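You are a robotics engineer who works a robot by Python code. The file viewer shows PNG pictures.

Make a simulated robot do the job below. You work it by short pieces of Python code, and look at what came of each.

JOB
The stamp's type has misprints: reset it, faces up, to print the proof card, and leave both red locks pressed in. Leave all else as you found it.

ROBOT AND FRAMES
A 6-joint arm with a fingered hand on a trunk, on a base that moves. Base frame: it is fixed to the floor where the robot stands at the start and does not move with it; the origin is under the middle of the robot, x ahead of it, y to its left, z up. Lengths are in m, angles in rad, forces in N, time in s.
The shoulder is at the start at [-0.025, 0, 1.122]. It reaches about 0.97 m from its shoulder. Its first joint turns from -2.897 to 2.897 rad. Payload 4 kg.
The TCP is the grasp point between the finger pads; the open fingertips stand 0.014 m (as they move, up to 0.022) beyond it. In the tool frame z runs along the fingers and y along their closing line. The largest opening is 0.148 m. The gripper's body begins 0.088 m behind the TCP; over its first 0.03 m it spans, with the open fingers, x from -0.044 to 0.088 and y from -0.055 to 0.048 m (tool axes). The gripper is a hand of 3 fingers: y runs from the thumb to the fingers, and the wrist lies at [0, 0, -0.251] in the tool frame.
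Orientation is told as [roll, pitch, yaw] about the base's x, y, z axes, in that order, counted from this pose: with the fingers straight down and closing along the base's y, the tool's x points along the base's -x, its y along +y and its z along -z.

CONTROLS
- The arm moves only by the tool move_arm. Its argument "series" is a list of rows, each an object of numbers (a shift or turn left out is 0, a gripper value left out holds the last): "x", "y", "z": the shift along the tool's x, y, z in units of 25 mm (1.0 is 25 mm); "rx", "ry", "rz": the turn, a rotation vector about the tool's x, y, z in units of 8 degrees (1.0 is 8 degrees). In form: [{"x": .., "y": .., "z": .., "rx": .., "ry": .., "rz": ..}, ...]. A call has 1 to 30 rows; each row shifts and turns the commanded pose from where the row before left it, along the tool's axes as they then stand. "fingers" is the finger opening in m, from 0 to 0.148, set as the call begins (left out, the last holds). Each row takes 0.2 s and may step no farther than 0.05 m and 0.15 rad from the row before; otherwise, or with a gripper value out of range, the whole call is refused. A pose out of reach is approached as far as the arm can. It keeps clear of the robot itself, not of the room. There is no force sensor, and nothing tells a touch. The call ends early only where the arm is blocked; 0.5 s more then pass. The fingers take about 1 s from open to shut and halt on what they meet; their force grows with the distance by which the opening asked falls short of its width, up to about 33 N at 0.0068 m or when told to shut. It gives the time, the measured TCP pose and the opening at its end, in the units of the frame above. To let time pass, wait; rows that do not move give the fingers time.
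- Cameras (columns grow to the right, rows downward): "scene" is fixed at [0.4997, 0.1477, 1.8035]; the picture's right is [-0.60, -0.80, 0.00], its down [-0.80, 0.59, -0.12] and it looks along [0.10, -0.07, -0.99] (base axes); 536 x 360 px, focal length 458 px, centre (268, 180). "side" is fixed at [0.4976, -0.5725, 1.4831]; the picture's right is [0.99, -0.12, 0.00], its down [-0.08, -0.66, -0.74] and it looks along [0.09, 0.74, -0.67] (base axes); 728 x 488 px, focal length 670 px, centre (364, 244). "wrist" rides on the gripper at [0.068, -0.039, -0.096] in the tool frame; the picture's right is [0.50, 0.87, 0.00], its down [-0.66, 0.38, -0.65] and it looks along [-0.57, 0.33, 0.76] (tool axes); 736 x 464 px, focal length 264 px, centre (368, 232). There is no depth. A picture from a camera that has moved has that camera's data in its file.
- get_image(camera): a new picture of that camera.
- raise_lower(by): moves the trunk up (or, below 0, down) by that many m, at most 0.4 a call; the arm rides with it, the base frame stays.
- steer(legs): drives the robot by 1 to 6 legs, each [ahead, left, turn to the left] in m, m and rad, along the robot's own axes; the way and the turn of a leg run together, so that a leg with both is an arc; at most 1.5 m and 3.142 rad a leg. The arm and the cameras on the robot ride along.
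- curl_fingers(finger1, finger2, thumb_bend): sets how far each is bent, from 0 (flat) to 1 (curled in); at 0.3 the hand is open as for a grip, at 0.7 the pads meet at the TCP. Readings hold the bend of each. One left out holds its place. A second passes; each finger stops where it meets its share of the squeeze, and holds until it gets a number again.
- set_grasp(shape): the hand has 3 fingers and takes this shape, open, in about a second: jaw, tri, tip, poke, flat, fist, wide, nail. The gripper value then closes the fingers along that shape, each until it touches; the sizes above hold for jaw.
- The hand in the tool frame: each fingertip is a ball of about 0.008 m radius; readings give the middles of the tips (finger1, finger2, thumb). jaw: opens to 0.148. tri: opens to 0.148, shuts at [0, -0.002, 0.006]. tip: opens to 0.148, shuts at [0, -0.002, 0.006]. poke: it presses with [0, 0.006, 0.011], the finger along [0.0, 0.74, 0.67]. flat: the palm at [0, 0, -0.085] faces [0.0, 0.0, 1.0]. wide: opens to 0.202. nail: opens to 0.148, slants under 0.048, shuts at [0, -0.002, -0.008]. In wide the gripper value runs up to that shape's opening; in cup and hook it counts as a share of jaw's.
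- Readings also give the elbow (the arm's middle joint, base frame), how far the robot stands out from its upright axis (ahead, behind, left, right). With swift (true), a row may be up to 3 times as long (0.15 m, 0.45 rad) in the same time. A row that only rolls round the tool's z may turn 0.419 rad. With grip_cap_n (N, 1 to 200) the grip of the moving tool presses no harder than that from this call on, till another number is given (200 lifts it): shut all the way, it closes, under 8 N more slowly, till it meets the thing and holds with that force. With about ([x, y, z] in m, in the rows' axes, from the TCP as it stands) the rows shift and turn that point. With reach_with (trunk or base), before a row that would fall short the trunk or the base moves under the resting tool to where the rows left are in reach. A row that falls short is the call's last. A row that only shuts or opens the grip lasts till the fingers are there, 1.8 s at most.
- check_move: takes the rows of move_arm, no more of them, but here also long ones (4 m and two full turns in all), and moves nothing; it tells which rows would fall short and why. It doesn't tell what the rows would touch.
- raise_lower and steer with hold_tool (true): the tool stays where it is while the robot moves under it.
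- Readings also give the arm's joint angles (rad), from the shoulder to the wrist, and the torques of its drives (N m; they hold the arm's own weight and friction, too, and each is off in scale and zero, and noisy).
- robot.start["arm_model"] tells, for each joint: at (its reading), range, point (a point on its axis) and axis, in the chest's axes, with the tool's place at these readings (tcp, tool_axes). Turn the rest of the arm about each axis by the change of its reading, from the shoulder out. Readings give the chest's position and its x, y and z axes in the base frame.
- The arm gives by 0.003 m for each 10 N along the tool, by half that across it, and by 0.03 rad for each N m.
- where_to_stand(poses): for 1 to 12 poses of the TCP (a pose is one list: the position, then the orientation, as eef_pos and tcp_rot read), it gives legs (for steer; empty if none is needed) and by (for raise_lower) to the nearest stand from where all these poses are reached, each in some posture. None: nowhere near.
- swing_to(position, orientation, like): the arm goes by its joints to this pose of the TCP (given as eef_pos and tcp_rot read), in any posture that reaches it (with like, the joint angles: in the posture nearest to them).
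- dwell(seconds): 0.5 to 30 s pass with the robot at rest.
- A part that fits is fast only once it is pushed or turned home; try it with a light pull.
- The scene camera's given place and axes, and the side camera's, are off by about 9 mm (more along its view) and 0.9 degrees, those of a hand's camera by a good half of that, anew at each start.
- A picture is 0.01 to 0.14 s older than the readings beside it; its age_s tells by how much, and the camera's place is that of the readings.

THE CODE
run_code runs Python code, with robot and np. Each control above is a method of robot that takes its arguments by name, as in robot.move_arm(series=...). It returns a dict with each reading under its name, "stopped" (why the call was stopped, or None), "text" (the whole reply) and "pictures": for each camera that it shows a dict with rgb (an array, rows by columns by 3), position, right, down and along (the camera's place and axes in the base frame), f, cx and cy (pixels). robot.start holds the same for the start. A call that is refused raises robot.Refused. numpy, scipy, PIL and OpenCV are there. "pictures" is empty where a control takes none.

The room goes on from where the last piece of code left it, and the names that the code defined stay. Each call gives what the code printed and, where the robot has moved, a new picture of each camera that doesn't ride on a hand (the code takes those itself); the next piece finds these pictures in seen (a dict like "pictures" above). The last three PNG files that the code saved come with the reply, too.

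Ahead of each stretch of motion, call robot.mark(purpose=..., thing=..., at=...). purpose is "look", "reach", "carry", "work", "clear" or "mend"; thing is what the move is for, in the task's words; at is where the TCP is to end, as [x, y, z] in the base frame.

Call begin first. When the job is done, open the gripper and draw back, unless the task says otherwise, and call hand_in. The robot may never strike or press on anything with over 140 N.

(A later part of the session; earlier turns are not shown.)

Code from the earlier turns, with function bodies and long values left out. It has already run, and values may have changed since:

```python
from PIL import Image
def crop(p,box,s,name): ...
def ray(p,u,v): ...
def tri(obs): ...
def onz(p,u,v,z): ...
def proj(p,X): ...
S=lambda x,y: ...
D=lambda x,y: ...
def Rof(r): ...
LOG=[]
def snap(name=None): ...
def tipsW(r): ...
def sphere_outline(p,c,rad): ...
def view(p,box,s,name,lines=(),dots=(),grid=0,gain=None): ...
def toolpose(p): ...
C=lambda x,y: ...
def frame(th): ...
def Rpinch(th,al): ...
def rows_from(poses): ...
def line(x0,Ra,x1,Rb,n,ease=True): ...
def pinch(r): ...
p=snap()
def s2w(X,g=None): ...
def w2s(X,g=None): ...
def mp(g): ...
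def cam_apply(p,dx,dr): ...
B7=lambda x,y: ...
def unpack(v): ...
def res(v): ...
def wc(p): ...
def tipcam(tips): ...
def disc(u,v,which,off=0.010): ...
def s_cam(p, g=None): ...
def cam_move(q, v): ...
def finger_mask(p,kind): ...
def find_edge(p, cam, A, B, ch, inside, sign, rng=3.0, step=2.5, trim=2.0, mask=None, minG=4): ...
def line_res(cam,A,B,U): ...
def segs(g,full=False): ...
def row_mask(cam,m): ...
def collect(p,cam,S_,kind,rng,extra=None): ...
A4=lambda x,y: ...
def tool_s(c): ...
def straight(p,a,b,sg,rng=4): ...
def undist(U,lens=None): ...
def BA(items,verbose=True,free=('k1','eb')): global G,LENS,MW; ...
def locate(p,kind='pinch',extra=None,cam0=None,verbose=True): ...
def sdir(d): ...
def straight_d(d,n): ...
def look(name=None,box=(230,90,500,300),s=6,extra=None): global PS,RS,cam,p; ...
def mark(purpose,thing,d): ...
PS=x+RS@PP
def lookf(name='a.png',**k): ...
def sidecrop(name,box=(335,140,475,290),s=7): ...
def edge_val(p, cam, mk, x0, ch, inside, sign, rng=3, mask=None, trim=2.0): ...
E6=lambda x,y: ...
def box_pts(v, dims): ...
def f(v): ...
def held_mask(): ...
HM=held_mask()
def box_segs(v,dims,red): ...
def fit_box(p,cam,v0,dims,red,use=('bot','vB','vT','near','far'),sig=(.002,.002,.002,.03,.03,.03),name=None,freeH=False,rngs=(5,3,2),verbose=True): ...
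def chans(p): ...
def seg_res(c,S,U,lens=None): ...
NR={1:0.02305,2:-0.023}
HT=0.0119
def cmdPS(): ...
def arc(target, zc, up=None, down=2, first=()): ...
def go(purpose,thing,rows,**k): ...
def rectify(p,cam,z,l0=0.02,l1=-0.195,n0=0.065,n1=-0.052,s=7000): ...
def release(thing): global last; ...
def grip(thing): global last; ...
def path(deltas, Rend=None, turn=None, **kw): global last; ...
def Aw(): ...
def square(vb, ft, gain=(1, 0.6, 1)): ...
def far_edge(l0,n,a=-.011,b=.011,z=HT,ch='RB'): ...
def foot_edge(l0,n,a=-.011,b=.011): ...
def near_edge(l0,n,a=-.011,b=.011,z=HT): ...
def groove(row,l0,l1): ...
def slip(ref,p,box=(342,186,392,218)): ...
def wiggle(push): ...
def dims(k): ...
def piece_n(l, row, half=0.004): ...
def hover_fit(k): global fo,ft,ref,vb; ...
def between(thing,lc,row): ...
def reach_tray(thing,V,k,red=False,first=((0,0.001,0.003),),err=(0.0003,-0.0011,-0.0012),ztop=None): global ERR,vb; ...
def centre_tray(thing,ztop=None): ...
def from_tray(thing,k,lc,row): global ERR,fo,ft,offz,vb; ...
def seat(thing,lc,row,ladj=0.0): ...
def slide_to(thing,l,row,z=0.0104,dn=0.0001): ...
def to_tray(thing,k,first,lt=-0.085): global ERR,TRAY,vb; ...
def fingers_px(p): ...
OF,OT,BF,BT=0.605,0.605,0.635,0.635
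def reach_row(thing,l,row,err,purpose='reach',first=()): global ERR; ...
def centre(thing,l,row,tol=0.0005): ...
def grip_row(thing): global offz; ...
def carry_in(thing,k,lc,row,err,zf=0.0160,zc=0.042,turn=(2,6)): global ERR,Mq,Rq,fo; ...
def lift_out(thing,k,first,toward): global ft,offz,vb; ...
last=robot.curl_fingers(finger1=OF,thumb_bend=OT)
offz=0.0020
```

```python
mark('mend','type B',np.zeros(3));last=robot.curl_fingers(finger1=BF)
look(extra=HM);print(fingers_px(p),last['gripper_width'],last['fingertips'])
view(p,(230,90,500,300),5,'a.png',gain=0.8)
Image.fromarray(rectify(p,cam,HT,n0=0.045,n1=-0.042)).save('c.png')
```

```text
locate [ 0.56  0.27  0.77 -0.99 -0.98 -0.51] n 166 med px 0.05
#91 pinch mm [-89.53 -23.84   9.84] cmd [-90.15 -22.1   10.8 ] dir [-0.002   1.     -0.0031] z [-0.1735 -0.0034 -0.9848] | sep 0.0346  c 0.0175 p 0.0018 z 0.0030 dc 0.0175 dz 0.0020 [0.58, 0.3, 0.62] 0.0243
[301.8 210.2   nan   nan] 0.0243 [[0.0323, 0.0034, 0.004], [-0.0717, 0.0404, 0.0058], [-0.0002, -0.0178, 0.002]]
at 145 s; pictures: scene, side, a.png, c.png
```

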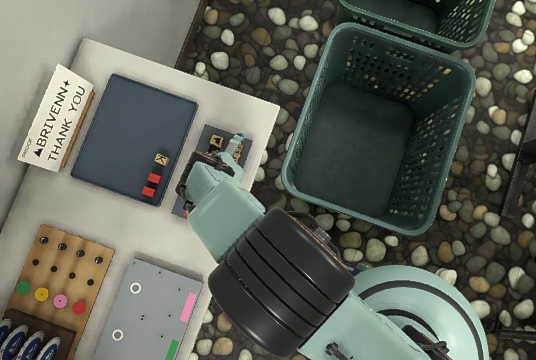

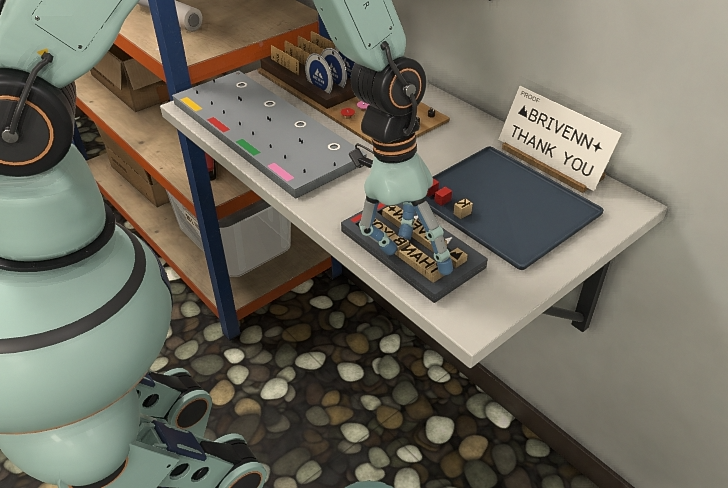

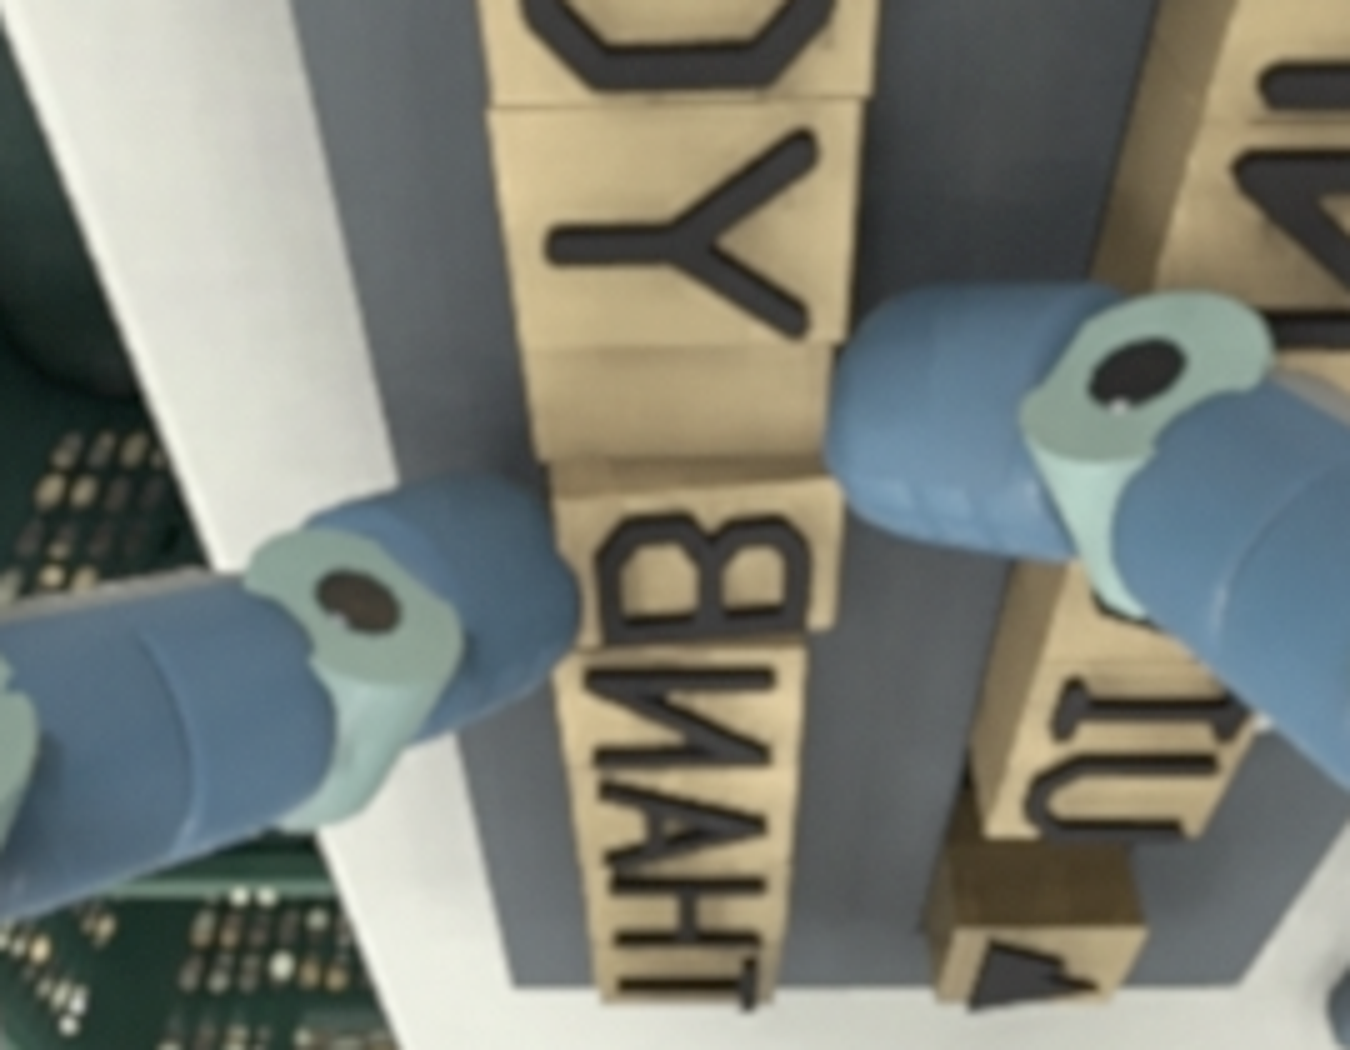

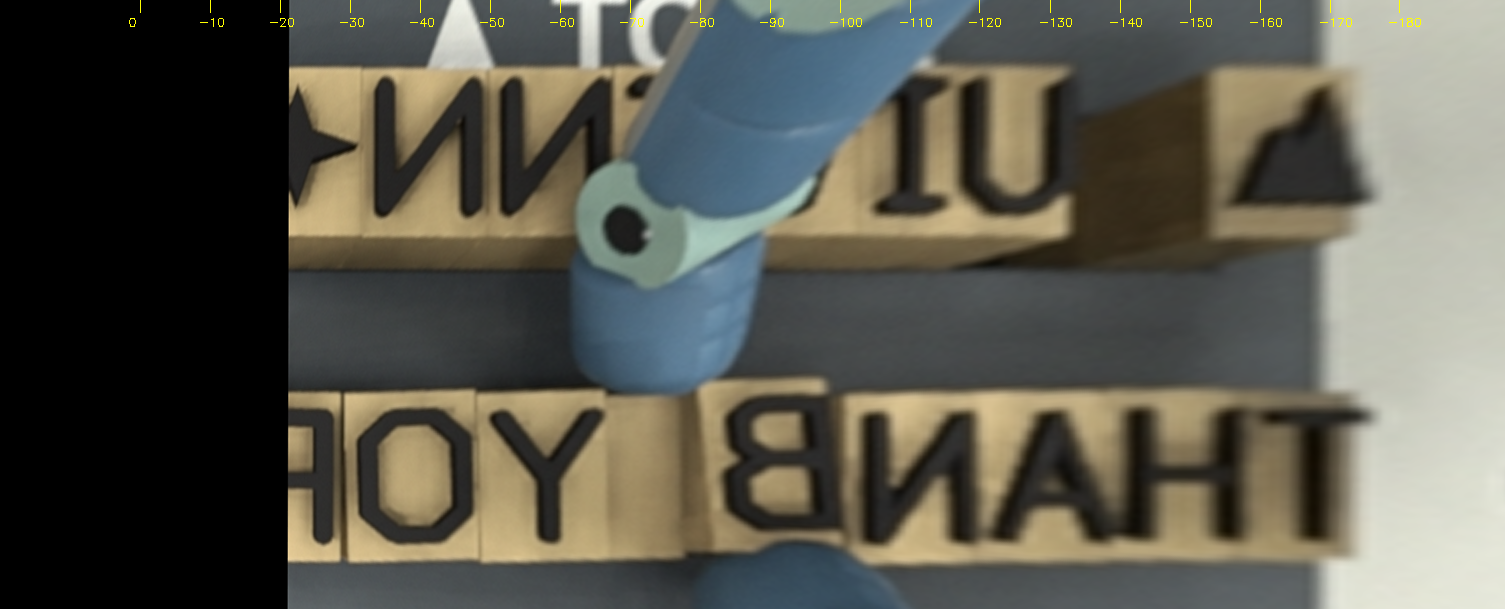

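```python
import linecache
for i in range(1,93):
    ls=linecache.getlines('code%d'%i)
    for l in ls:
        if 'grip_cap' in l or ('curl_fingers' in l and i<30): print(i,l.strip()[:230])
for i in range(5,18):
    r=LOG[i]['r'];print(i,fingers_px(LOG[i]['pic']),r['bend'],r['gripper_width'],r['fingertips'][0],r['fingertips'][2],r['time_s'])
for i in (24,25,36,37,38,41,42,44,45,56,57,58,60,61,66,67,80,81,83,84,88,89,90,91):
    r=LOG[i]['r'];print(i,fingers_px(LOG[i]['pic']),r['bend'],r['gripper_width'],r['fingertips'][0],r['fingertips'][2],r['time_s'])
```

```text
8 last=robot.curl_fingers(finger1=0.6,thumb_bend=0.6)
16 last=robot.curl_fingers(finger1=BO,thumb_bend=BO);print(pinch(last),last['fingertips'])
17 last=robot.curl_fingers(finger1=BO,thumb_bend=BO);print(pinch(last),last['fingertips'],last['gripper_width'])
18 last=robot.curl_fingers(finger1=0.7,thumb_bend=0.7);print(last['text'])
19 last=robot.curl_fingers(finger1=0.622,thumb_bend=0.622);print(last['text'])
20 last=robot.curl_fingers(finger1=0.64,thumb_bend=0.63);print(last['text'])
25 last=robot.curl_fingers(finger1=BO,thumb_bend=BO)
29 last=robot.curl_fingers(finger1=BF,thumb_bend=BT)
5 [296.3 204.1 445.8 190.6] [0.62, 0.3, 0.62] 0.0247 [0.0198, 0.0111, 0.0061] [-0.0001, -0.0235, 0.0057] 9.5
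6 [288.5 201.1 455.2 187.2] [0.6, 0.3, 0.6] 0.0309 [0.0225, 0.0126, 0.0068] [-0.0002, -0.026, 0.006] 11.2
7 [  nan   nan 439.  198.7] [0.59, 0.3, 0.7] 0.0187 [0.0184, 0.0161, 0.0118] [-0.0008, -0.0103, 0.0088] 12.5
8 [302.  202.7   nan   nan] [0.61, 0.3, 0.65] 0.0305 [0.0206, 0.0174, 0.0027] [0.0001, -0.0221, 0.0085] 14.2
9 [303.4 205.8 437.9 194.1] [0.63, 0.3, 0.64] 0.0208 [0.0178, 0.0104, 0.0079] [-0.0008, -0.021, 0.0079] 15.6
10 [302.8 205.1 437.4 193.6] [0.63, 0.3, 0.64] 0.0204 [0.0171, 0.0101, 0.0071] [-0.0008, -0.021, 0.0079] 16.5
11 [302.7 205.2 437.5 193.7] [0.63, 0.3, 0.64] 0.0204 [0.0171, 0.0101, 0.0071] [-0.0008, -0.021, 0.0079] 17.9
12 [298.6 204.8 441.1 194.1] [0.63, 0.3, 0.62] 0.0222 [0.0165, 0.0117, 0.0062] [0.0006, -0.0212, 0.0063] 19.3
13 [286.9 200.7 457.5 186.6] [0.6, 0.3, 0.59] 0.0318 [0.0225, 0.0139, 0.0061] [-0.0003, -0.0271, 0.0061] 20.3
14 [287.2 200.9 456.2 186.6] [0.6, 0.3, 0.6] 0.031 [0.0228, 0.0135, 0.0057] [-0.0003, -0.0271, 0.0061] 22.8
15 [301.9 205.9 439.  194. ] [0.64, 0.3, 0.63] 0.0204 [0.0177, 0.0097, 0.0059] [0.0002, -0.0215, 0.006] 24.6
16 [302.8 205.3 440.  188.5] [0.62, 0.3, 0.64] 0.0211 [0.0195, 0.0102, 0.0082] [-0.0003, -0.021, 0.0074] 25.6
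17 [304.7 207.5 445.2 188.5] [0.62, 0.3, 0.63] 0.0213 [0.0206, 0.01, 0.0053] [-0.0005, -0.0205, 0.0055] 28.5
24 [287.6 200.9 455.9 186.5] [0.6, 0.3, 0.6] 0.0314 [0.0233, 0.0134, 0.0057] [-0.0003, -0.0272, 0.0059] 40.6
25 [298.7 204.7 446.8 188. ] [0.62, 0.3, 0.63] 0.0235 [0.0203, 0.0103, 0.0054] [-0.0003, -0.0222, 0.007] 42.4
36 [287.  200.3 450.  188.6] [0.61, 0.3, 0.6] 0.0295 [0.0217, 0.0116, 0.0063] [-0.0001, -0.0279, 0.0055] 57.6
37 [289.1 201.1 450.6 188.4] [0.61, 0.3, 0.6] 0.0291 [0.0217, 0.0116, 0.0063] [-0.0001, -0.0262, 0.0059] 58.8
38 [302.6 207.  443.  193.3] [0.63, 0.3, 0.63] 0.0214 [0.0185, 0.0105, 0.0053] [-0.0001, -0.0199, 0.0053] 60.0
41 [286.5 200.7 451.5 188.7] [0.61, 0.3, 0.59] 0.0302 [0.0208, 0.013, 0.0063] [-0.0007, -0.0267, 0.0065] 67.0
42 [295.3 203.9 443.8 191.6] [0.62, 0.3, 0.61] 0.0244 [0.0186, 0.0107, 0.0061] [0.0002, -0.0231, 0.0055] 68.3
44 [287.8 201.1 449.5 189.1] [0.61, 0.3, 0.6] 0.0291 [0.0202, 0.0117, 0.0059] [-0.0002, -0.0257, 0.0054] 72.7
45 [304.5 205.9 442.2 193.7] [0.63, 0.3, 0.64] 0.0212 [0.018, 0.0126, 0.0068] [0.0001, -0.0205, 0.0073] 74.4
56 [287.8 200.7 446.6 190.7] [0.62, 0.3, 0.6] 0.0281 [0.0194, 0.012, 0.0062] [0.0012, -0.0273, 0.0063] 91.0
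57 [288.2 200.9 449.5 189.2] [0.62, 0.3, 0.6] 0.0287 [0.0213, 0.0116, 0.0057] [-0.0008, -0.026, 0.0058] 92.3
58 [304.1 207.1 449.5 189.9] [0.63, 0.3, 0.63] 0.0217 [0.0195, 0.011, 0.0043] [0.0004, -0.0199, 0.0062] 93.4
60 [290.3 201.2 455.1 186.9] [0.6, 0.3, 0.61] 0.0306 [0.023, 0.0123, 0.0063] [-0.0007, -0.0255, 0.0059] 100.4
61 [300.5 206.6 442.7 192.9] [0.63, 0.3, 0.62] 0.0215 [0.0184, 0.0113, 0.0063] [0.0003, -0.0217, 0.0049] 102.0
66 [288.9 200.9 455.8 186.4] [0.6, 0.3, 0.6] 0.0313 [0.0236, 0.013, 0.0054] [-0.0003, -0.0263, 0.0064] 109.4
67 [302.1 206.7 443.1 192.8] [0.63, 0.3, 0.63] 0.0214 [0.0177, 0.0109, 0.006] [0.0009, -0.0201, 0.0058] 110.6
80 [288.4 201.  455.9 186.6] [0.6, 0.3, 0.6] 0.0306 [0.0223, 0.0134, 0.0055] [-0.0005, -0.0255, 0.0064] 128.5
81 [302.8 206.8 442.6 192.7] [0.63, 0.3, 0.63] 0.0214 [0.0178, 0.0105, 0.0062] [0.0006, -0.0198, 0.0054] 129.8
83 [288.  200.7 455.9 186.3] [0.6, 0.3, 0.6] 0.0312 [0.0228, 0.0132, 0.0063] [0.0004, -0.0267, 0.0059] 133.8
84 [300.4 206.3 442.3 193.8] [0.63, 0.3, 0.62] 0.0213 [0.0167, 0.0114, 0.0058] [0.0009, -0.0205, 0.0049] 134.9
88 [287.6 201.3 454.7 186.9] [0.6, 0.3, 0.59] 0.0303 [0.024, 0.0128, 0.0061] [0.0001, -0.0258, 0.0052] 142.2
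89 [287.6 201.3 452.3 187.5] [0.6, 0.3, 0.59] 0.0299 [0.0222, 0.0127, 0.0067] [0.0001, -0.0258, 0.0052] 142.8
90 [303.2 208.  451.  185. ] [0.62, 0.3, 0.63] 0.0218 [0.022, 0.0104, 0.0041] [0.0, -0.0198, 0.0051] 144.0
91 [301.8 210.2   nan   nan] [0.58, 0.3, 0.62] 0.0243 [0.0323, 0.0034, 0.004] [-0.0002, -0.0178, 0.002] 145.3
at 145 s; pictures: none, as the robot has not moved
```

```python
mark('mend','type B',np.zeros(3));last=robot.curl_fingers(finger1=0.612,thumb_bend=0.605)
look(extra=HM);print(fingers_px(p),last['gripper_width'],last['fingertips'])
view(p,(230,90,500,300),5,'a.png',gain=0.8)
Image.fromarray(rectify(p,cam,HT,n0=0.045,n1=-0.042)).save('c.png')
```

```text
locate [-0.13 -0.36 -0.51  1.01  0.36 -0.04] n 166 med px 0.05
#92 pinch mm [-89.86 -22.84   9.98] cmd [-90.15 -22.1   10.8 ] dir [-0.0012  1.     -0.0016] z [-0.1737 -0.0018 -0.9848] | sep 0.0431  c 0.0126 p -0.0010 z 0.0054 dc -0.0005 dz 0.0009 [0.61, 0.3, 0.6] 0.0289
[287.9 201.7 449.7 189.9] 0.0289 [[0.021, 0.0116, 0.0059], [-0.0717, 0.0404, 0.0058], [-0.0001, -0.026, 0.005]]
at 147 s; pictures: scene, side, a.png, c.png
```

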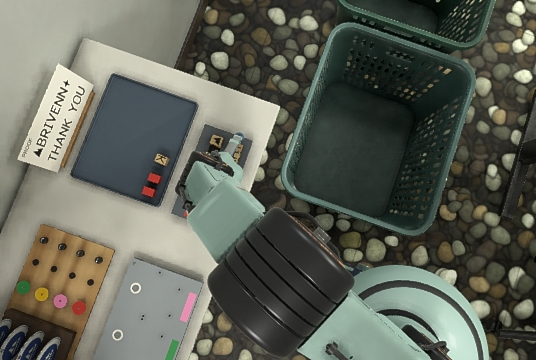

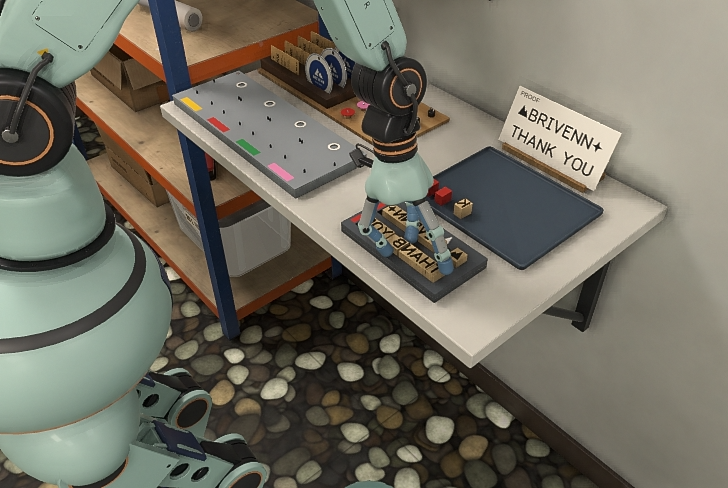

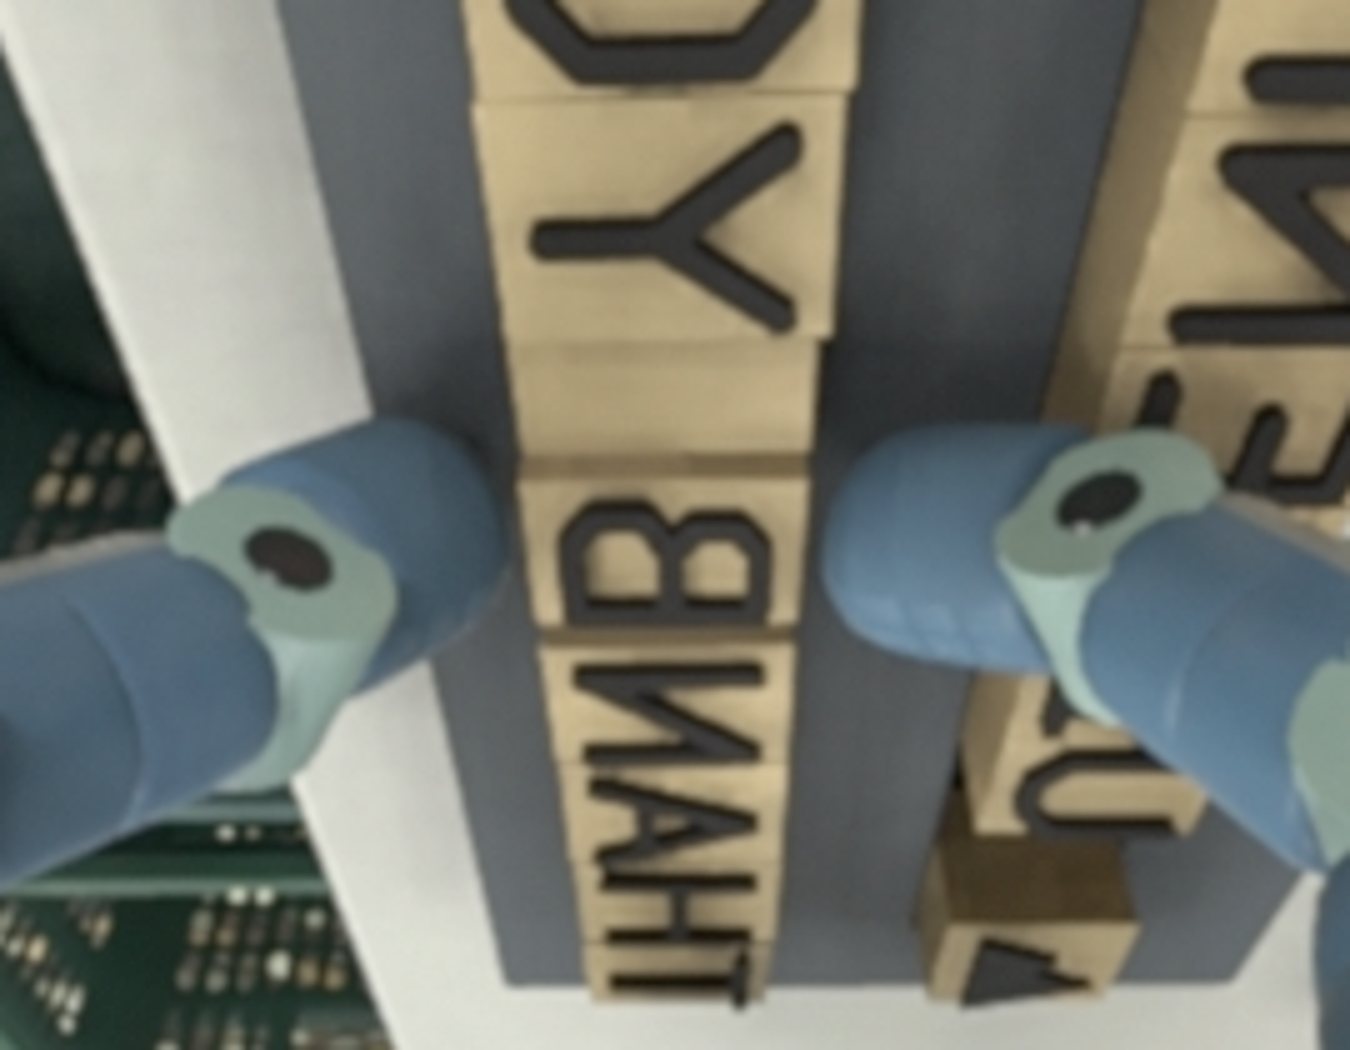

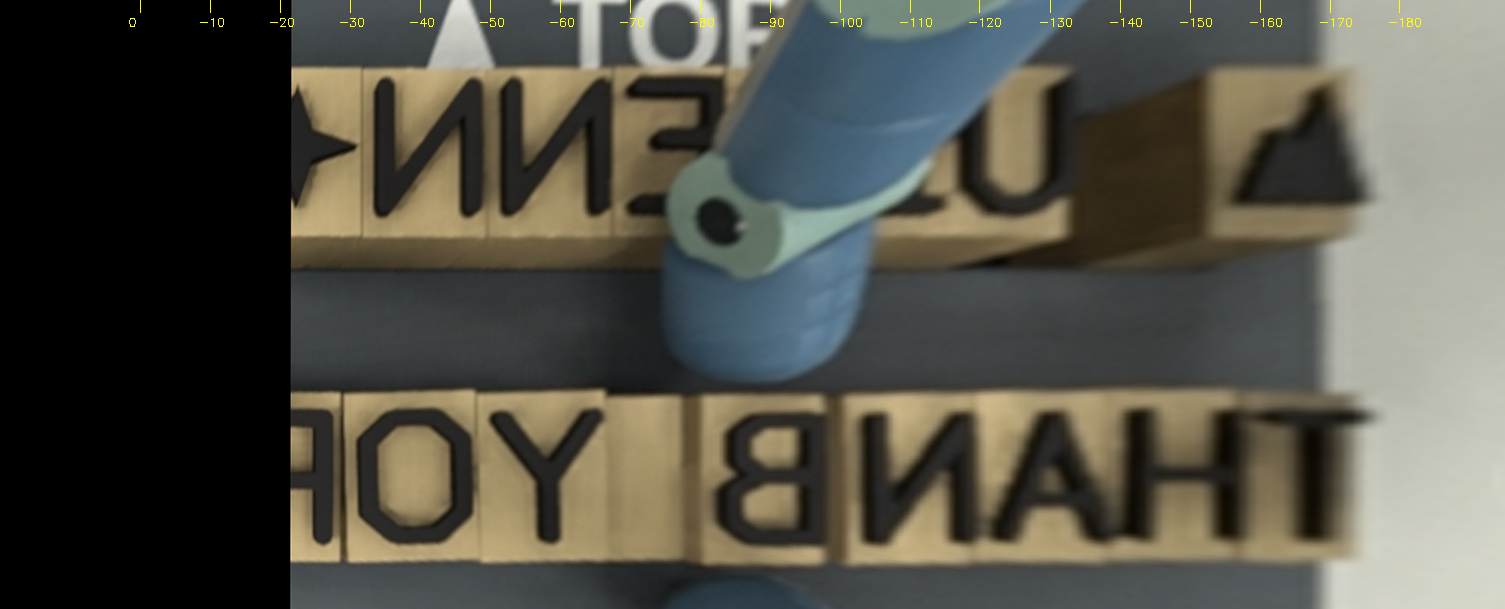

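```python
print(piece_n(-0.0889,2))
go('mend','type B',[np.array([0.0022,-0.0008,0.0003])])
look(extra=HM);print((PS-cmdPS())*1000,fingers_px(p))
view(p,(230,90,500,300),5,'a.png',gain=0.8)
```

```text
piece n (np.float64(-35.53), 9) (np.float64(-11.24), 9)
-0.023385000000000003
locate [ 0.26 -0.84 -0.48 -0.52  0.43 -0.76] n 168 med px 0.05
#93 pinch mm [-87.89 -23.42  10.04] cmd [-87.95 -22.9   11.1 ] dir [-0.0008  1.     -0.0003] z [-0.174  -0.0004 -0.9847] | sep 0.0431  c 0.0126 p -0.0010 z 0.0054 dc -0.0005 dz 0.0009 [0.61, 0.3, 0.6] 0.029
[ 0.0609 -0.5222 -1.0622] [288.  201.6 450.8 189. ]
at 147 s; pictures: scene, side, a.png
```

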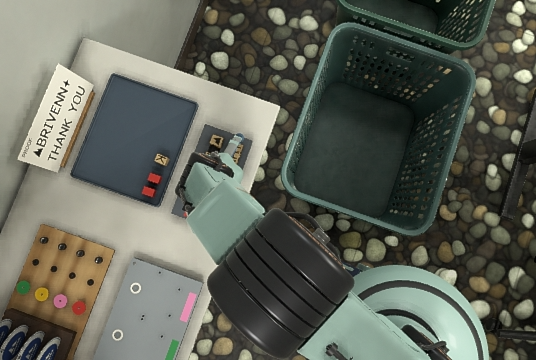

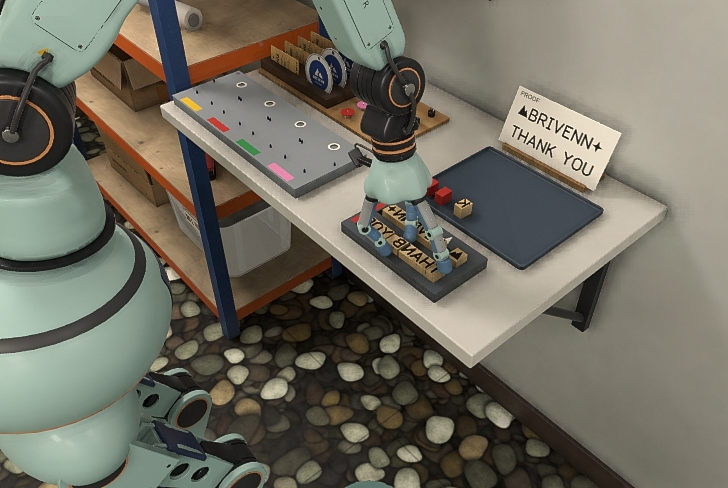

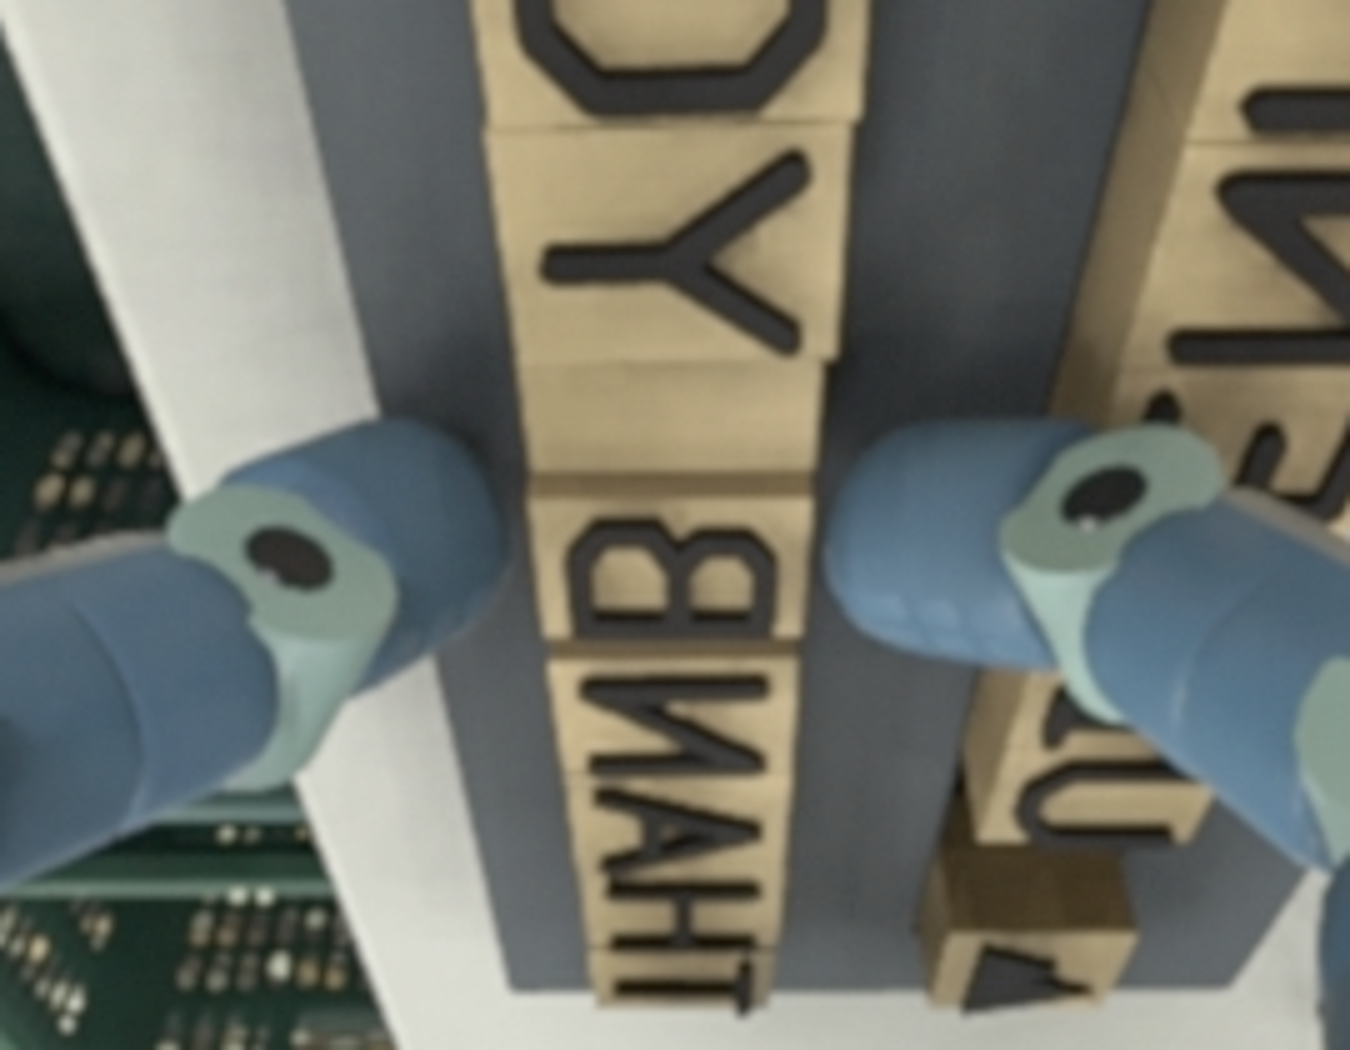

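```python
go('mend','type B',[np.array([0.0,-0.0006,0.0003])])
look(extra=HM);print((PS-cmdPS())*1000,fingers_px(p))
if -0.0244<PS[1]<-0.02365 and PS[2]<0.0110:
    grip_row('type B');print(last['gripper_width'],offz,last['fingertips'])
    Image.fromarray(rectify(p,cam,HT,n0=0.045,n1=-0.042)).save('c.png')
```

```text
locate [ 0.39 -0.91 -0.45  0.09  0.63 -0.76] n 168 med px 0.05
#94 pinch mm [-87.97 -23.5    9.95] cmd [-87.95 -23.5   11.4 ] dir [-0.001   1.      0.0002] z [-0.1739  0.     -0.9848] | sep 0.0431  c 0.0126 p -0.0010 z 0.0054 dc -0.0005 dz 0.0009 [0.61, 0.3, 0.6] 0.029
[-0.0242  0.0038 -1.4489] [288.  201.6 450.8 188.9]
at 147 s; pictures: scene, side
```

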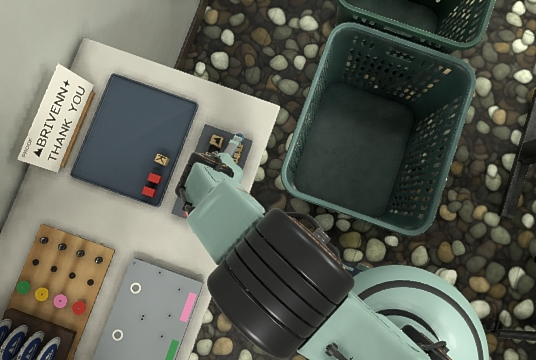

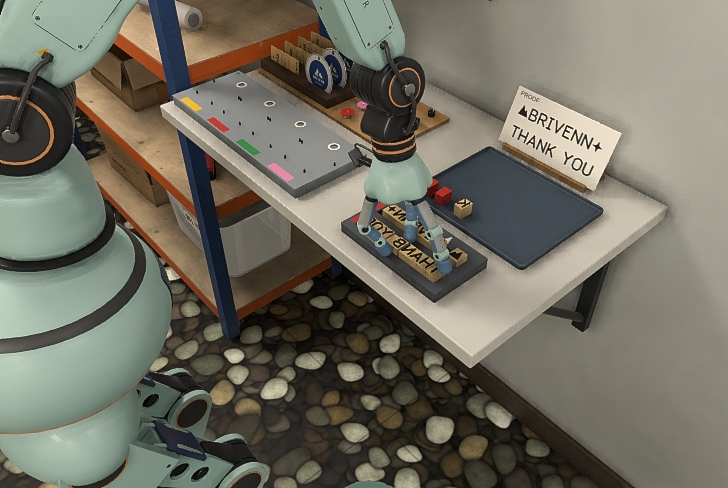

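```python
grip_row('type B');print(last['gripper_width'],offz,last['fingertips'])
Image.fromarray(rectify(p,cam,HT,n0=0.045,n1=-0.042)).save('c.png')
```

```text
locate [ 0.39 -0.89 -0.47 -0.4   0.52 -0.89] n 165 med px 0.06
#95 pinch mm [-88.02 -23.41   9.92] cmd [-87.95 -23.5   11.4 ] dir [-0.001   1.     -0.0001] z [-0.1738 -0.0003 -0.9848] | sep 0.0366  c 0.0102 p -0.0001 z 0.0054 dc -0.0001 dz 0.0014 [0.63, 0.3, 0.62] 0.0214
[300.9 206.8 442.3 192.8]
0.0214 0.0017786898871804042 [[0.0179, 0.0106, 0.0061], [-0.0717, 0.0404, 0.0058], [-0.0003, -0.0211, 0.0047]]
at 149 s; pictures: scene, side, a.png, c.png
```

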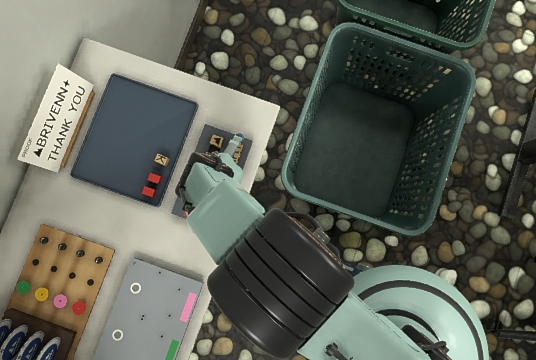

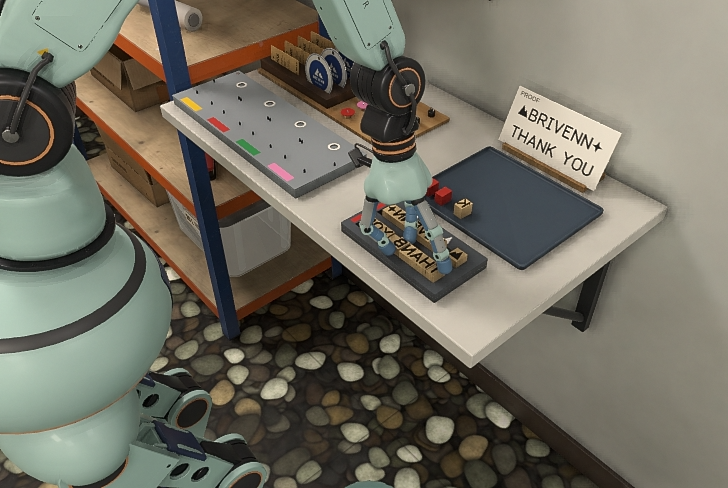

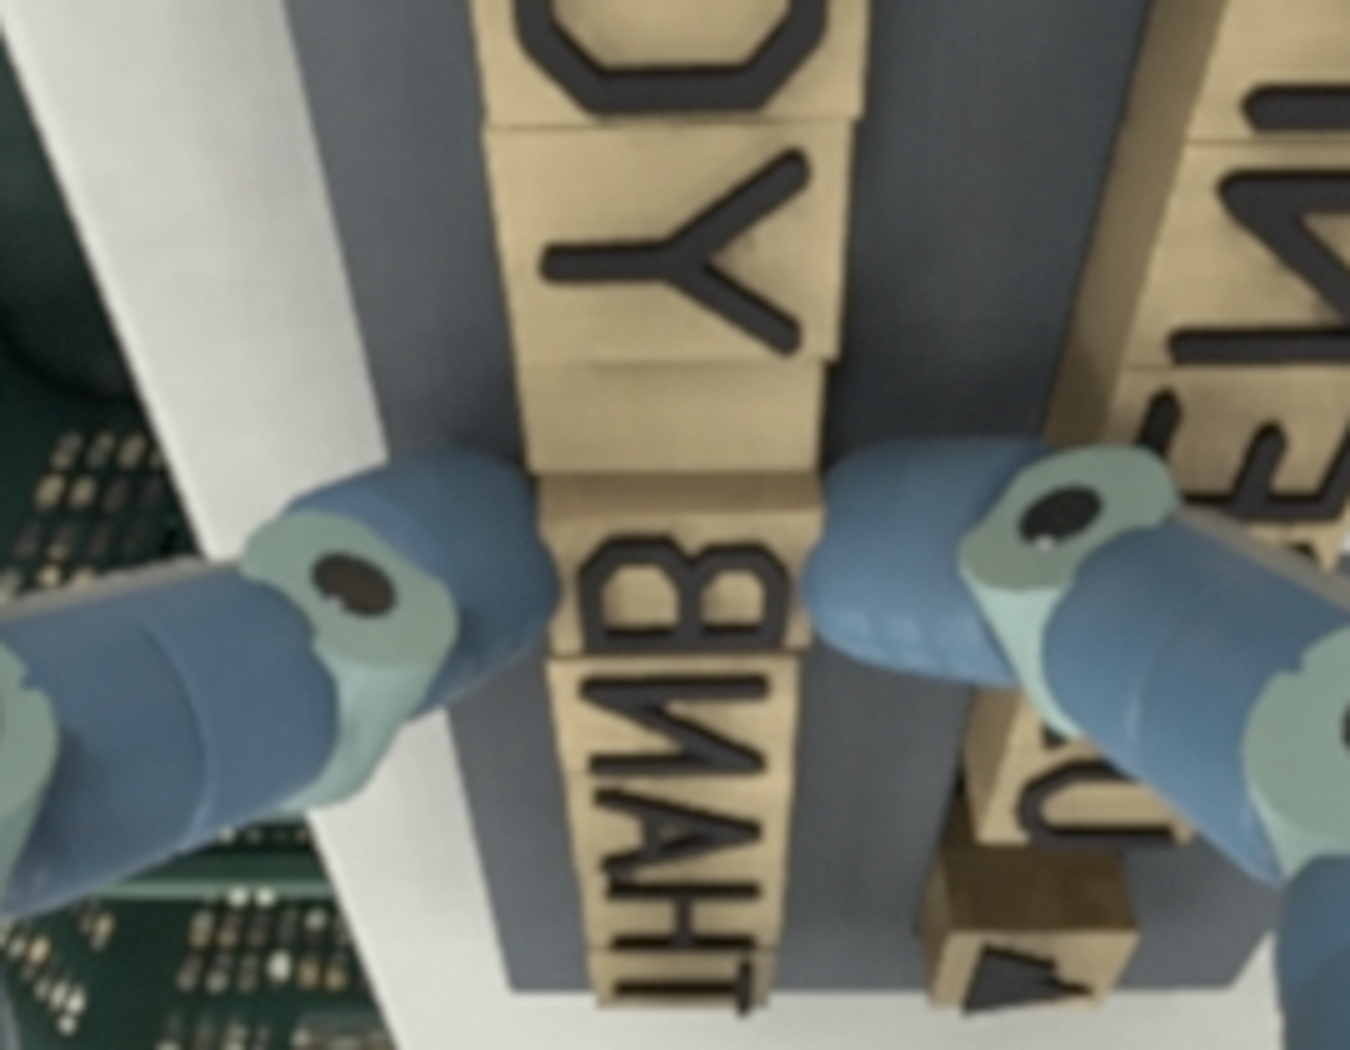

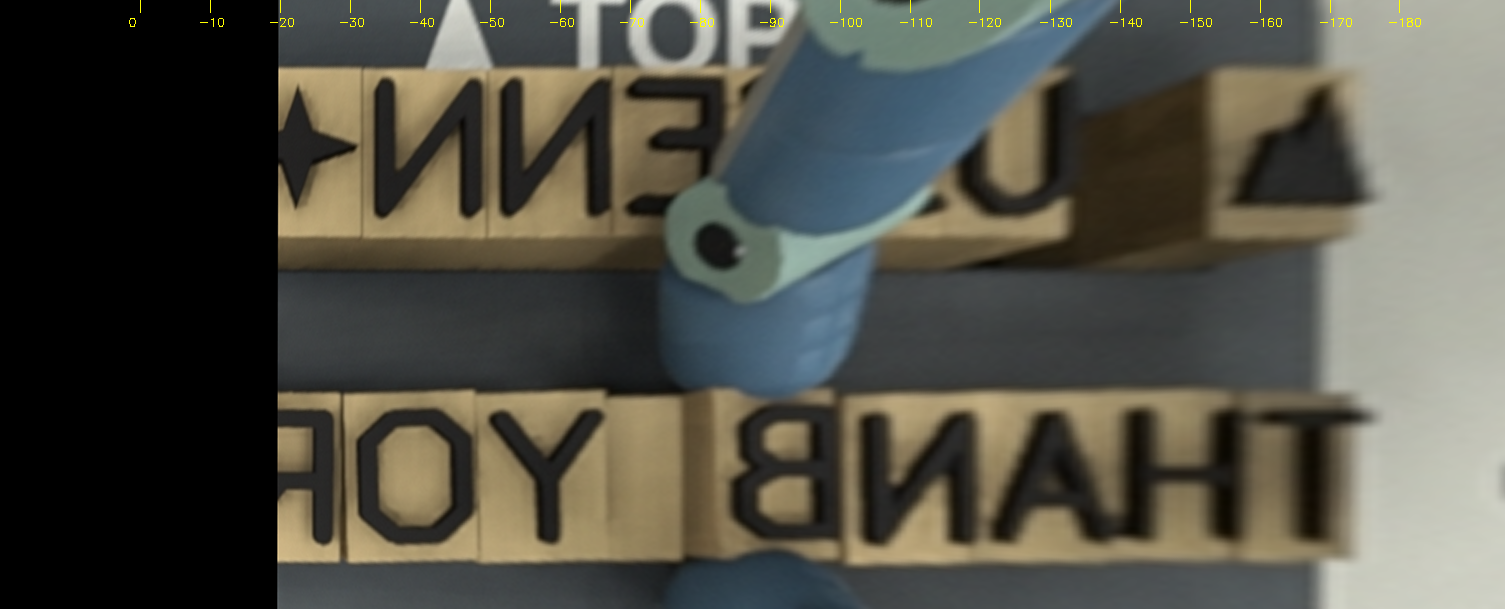

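```python
lift_out('type B','B',[(0.0004,0.0003,0.002),(0.0006,0.0005,0.006)],(-0.020,0.020,0))
```

```text
locate [-0.37  0.01  0.07 -1.05 -2.96  1.18] n 145 med px 0.08
#96 pinch mm [-105.62   -4.25   41.5 ] cmd [-107.35   -3.     42.4 ] dir [-0.0015  1.     -0.0033] z [-0.1718 -0.0035 -0.9851] | sep 0.0366  c 0.0102 p -0.0001 z 0.0054 dc -0.0001 dz 0.0014 [0.63, 0.3, 0.62] 0.0214
box top [-108.15   -4.2    42.7 ] rot deg [-1.86  0.56  0.38] H 21.00 foot [-108.35   -4.88   21.71] bot:-0.05/0.47(30) vB:0.11/0.19(10) vT:0.05/0.17(8) near:0.02/0.29(13)
off [-2.5239  0.0589  1.1975] 0.0017786898871804042 0.0214
at 150 s; pictures: scene, side, b.png, c.png
```

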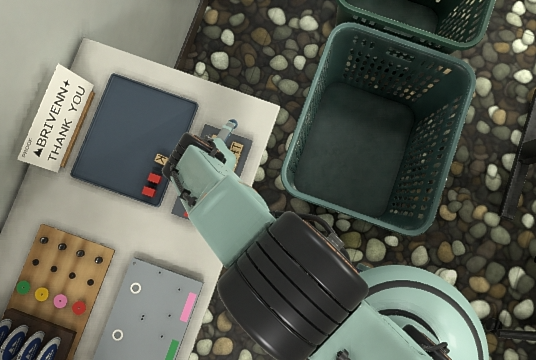

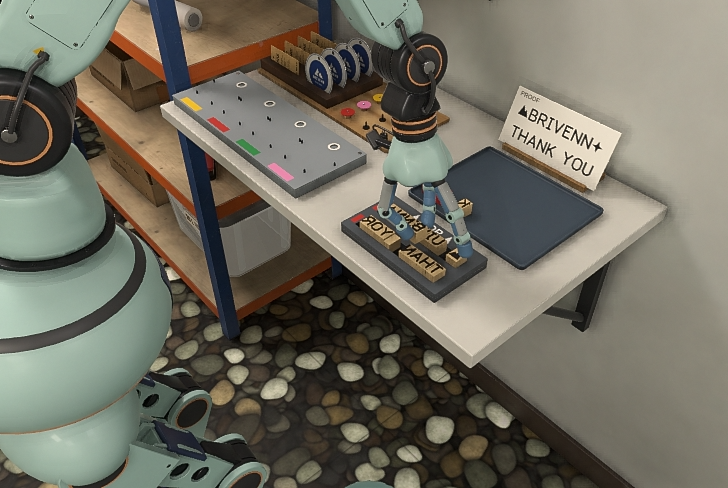

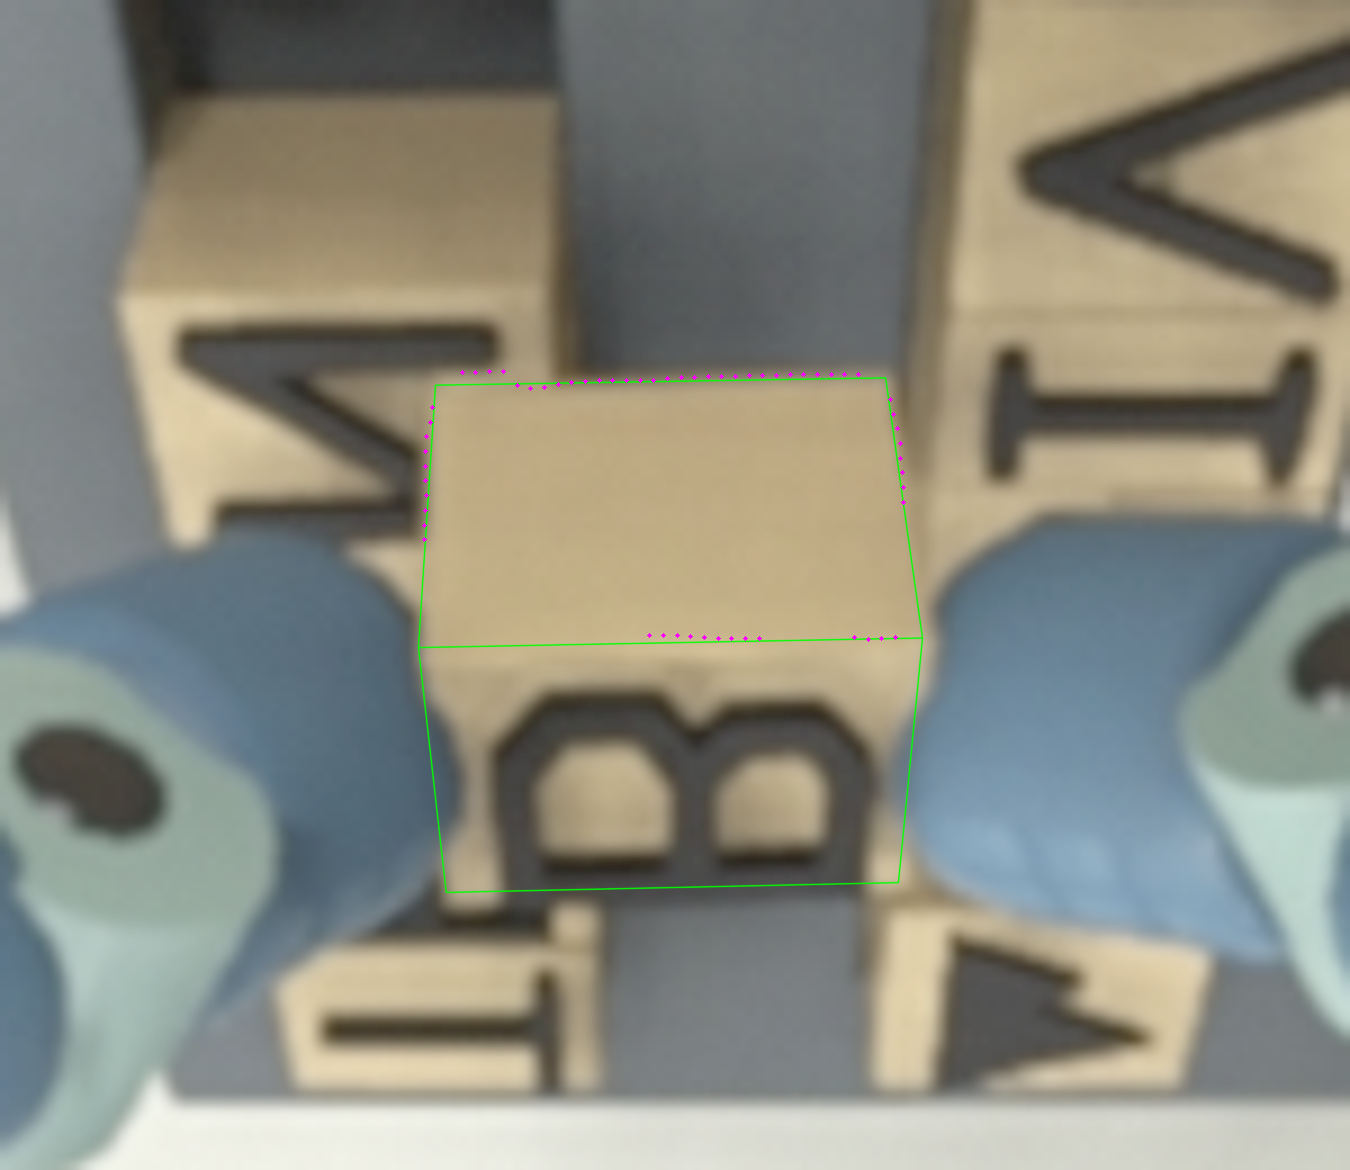

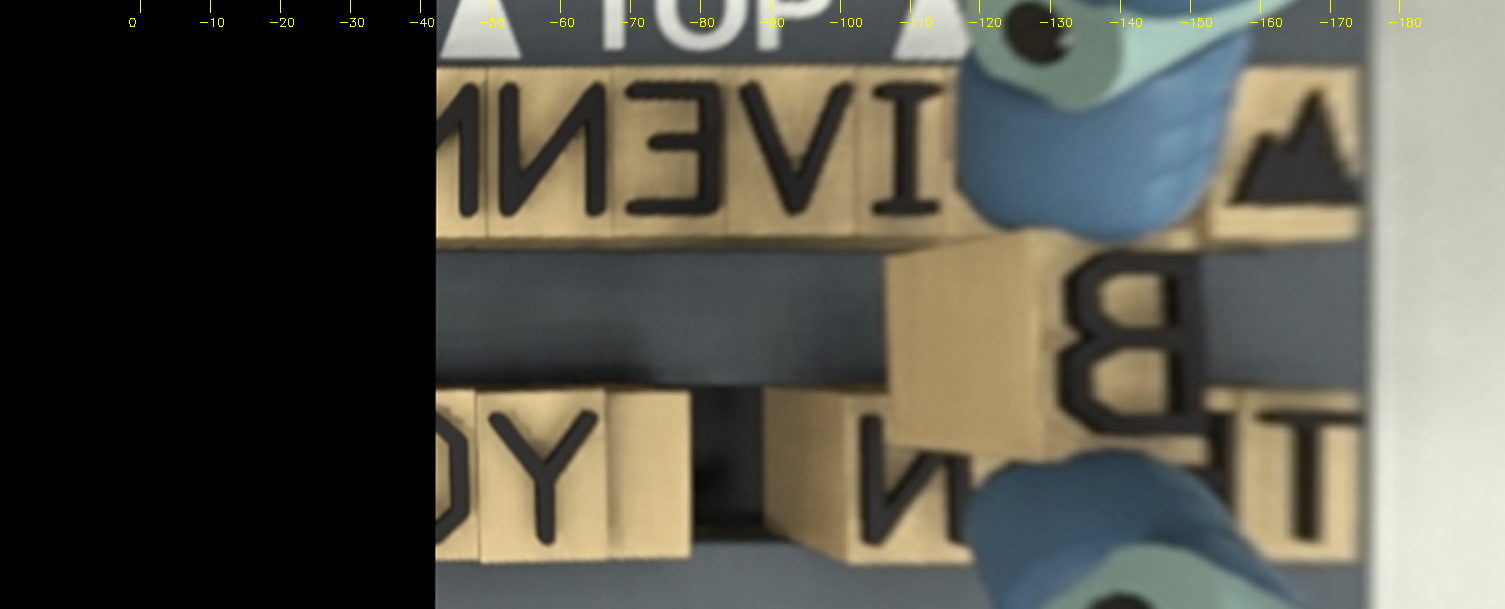

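```python
print('blank far',far_edge(-0.0795,NR[2],z=HT-0.002),'N near',near_edge(-0.101,NR[2]),'N foot',foot_edge(-0.101,NR[2],a=-.009,b=.009))
vb,ft=fit_box(p,cam,np.r_[PS+[-.0028,0.0001,0.0019],0,0,0],dims('B'),False,sig=(.002,.002,.00005,.04,.04,.04),use=('bot','vB','vT','near'),rngs=(4,3,2));print('off',(vb[:3]-PS)*1000)
lc=-0.1427
carry_in('type B','B',lc,1,[0.0001,-0.0006,-0.0004],zc=0.040,turn=(0,3))
```

```text
blank far (np.float64(-79.47), 32) N near (np.float64(-100.69), 28) N foot (np.float64(-100.99), 21)
box top [-107.59   -4.09   43.38] rot deg [-2.46  0.85  0.82] H 21.00 foot [-107.9    -4.99   22.4 ] bot:-0.07/0.47(30) vB:0.22/0.18(10) vT:0.16/0.20(8) near:0.01/0.31(12)
off [-1.9692  0.1688  1.8818]
locate [-1.06  0.14  0.02 -2.93 -5.12  0.62] n 129 med px 0.11
#97 pinch mm [-140.48   23.     33.69] cmd [-140.69   23.53   35.53] dir [0.0127 0.9991 0.0393] z [-0.1564  0.0408 -0.9869] | sep 0.0366  c 0.0102 p -0.0001 z 0.0054 dc -0.0001 dz 0.0014 [0.63, 0.3, 0.62] 0.0214
box top [-142.58   23.47   35.7 ] rot deg [-0.46 -0.97 -0.52] H 21.00 foot [-142.23   23.3    14.7 ] bot:0.02/0.12(30) vB:-0.03/0.06(11) vT:-0.04/0.09(11) near:0.01/0.32(15)
act-cmd [ 0.2145 -0.5299 -1.8387] foot pred [-142.5855   23.1201   14.5613]
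at 151 s; pictures: scene, side, b.png, c.png
```

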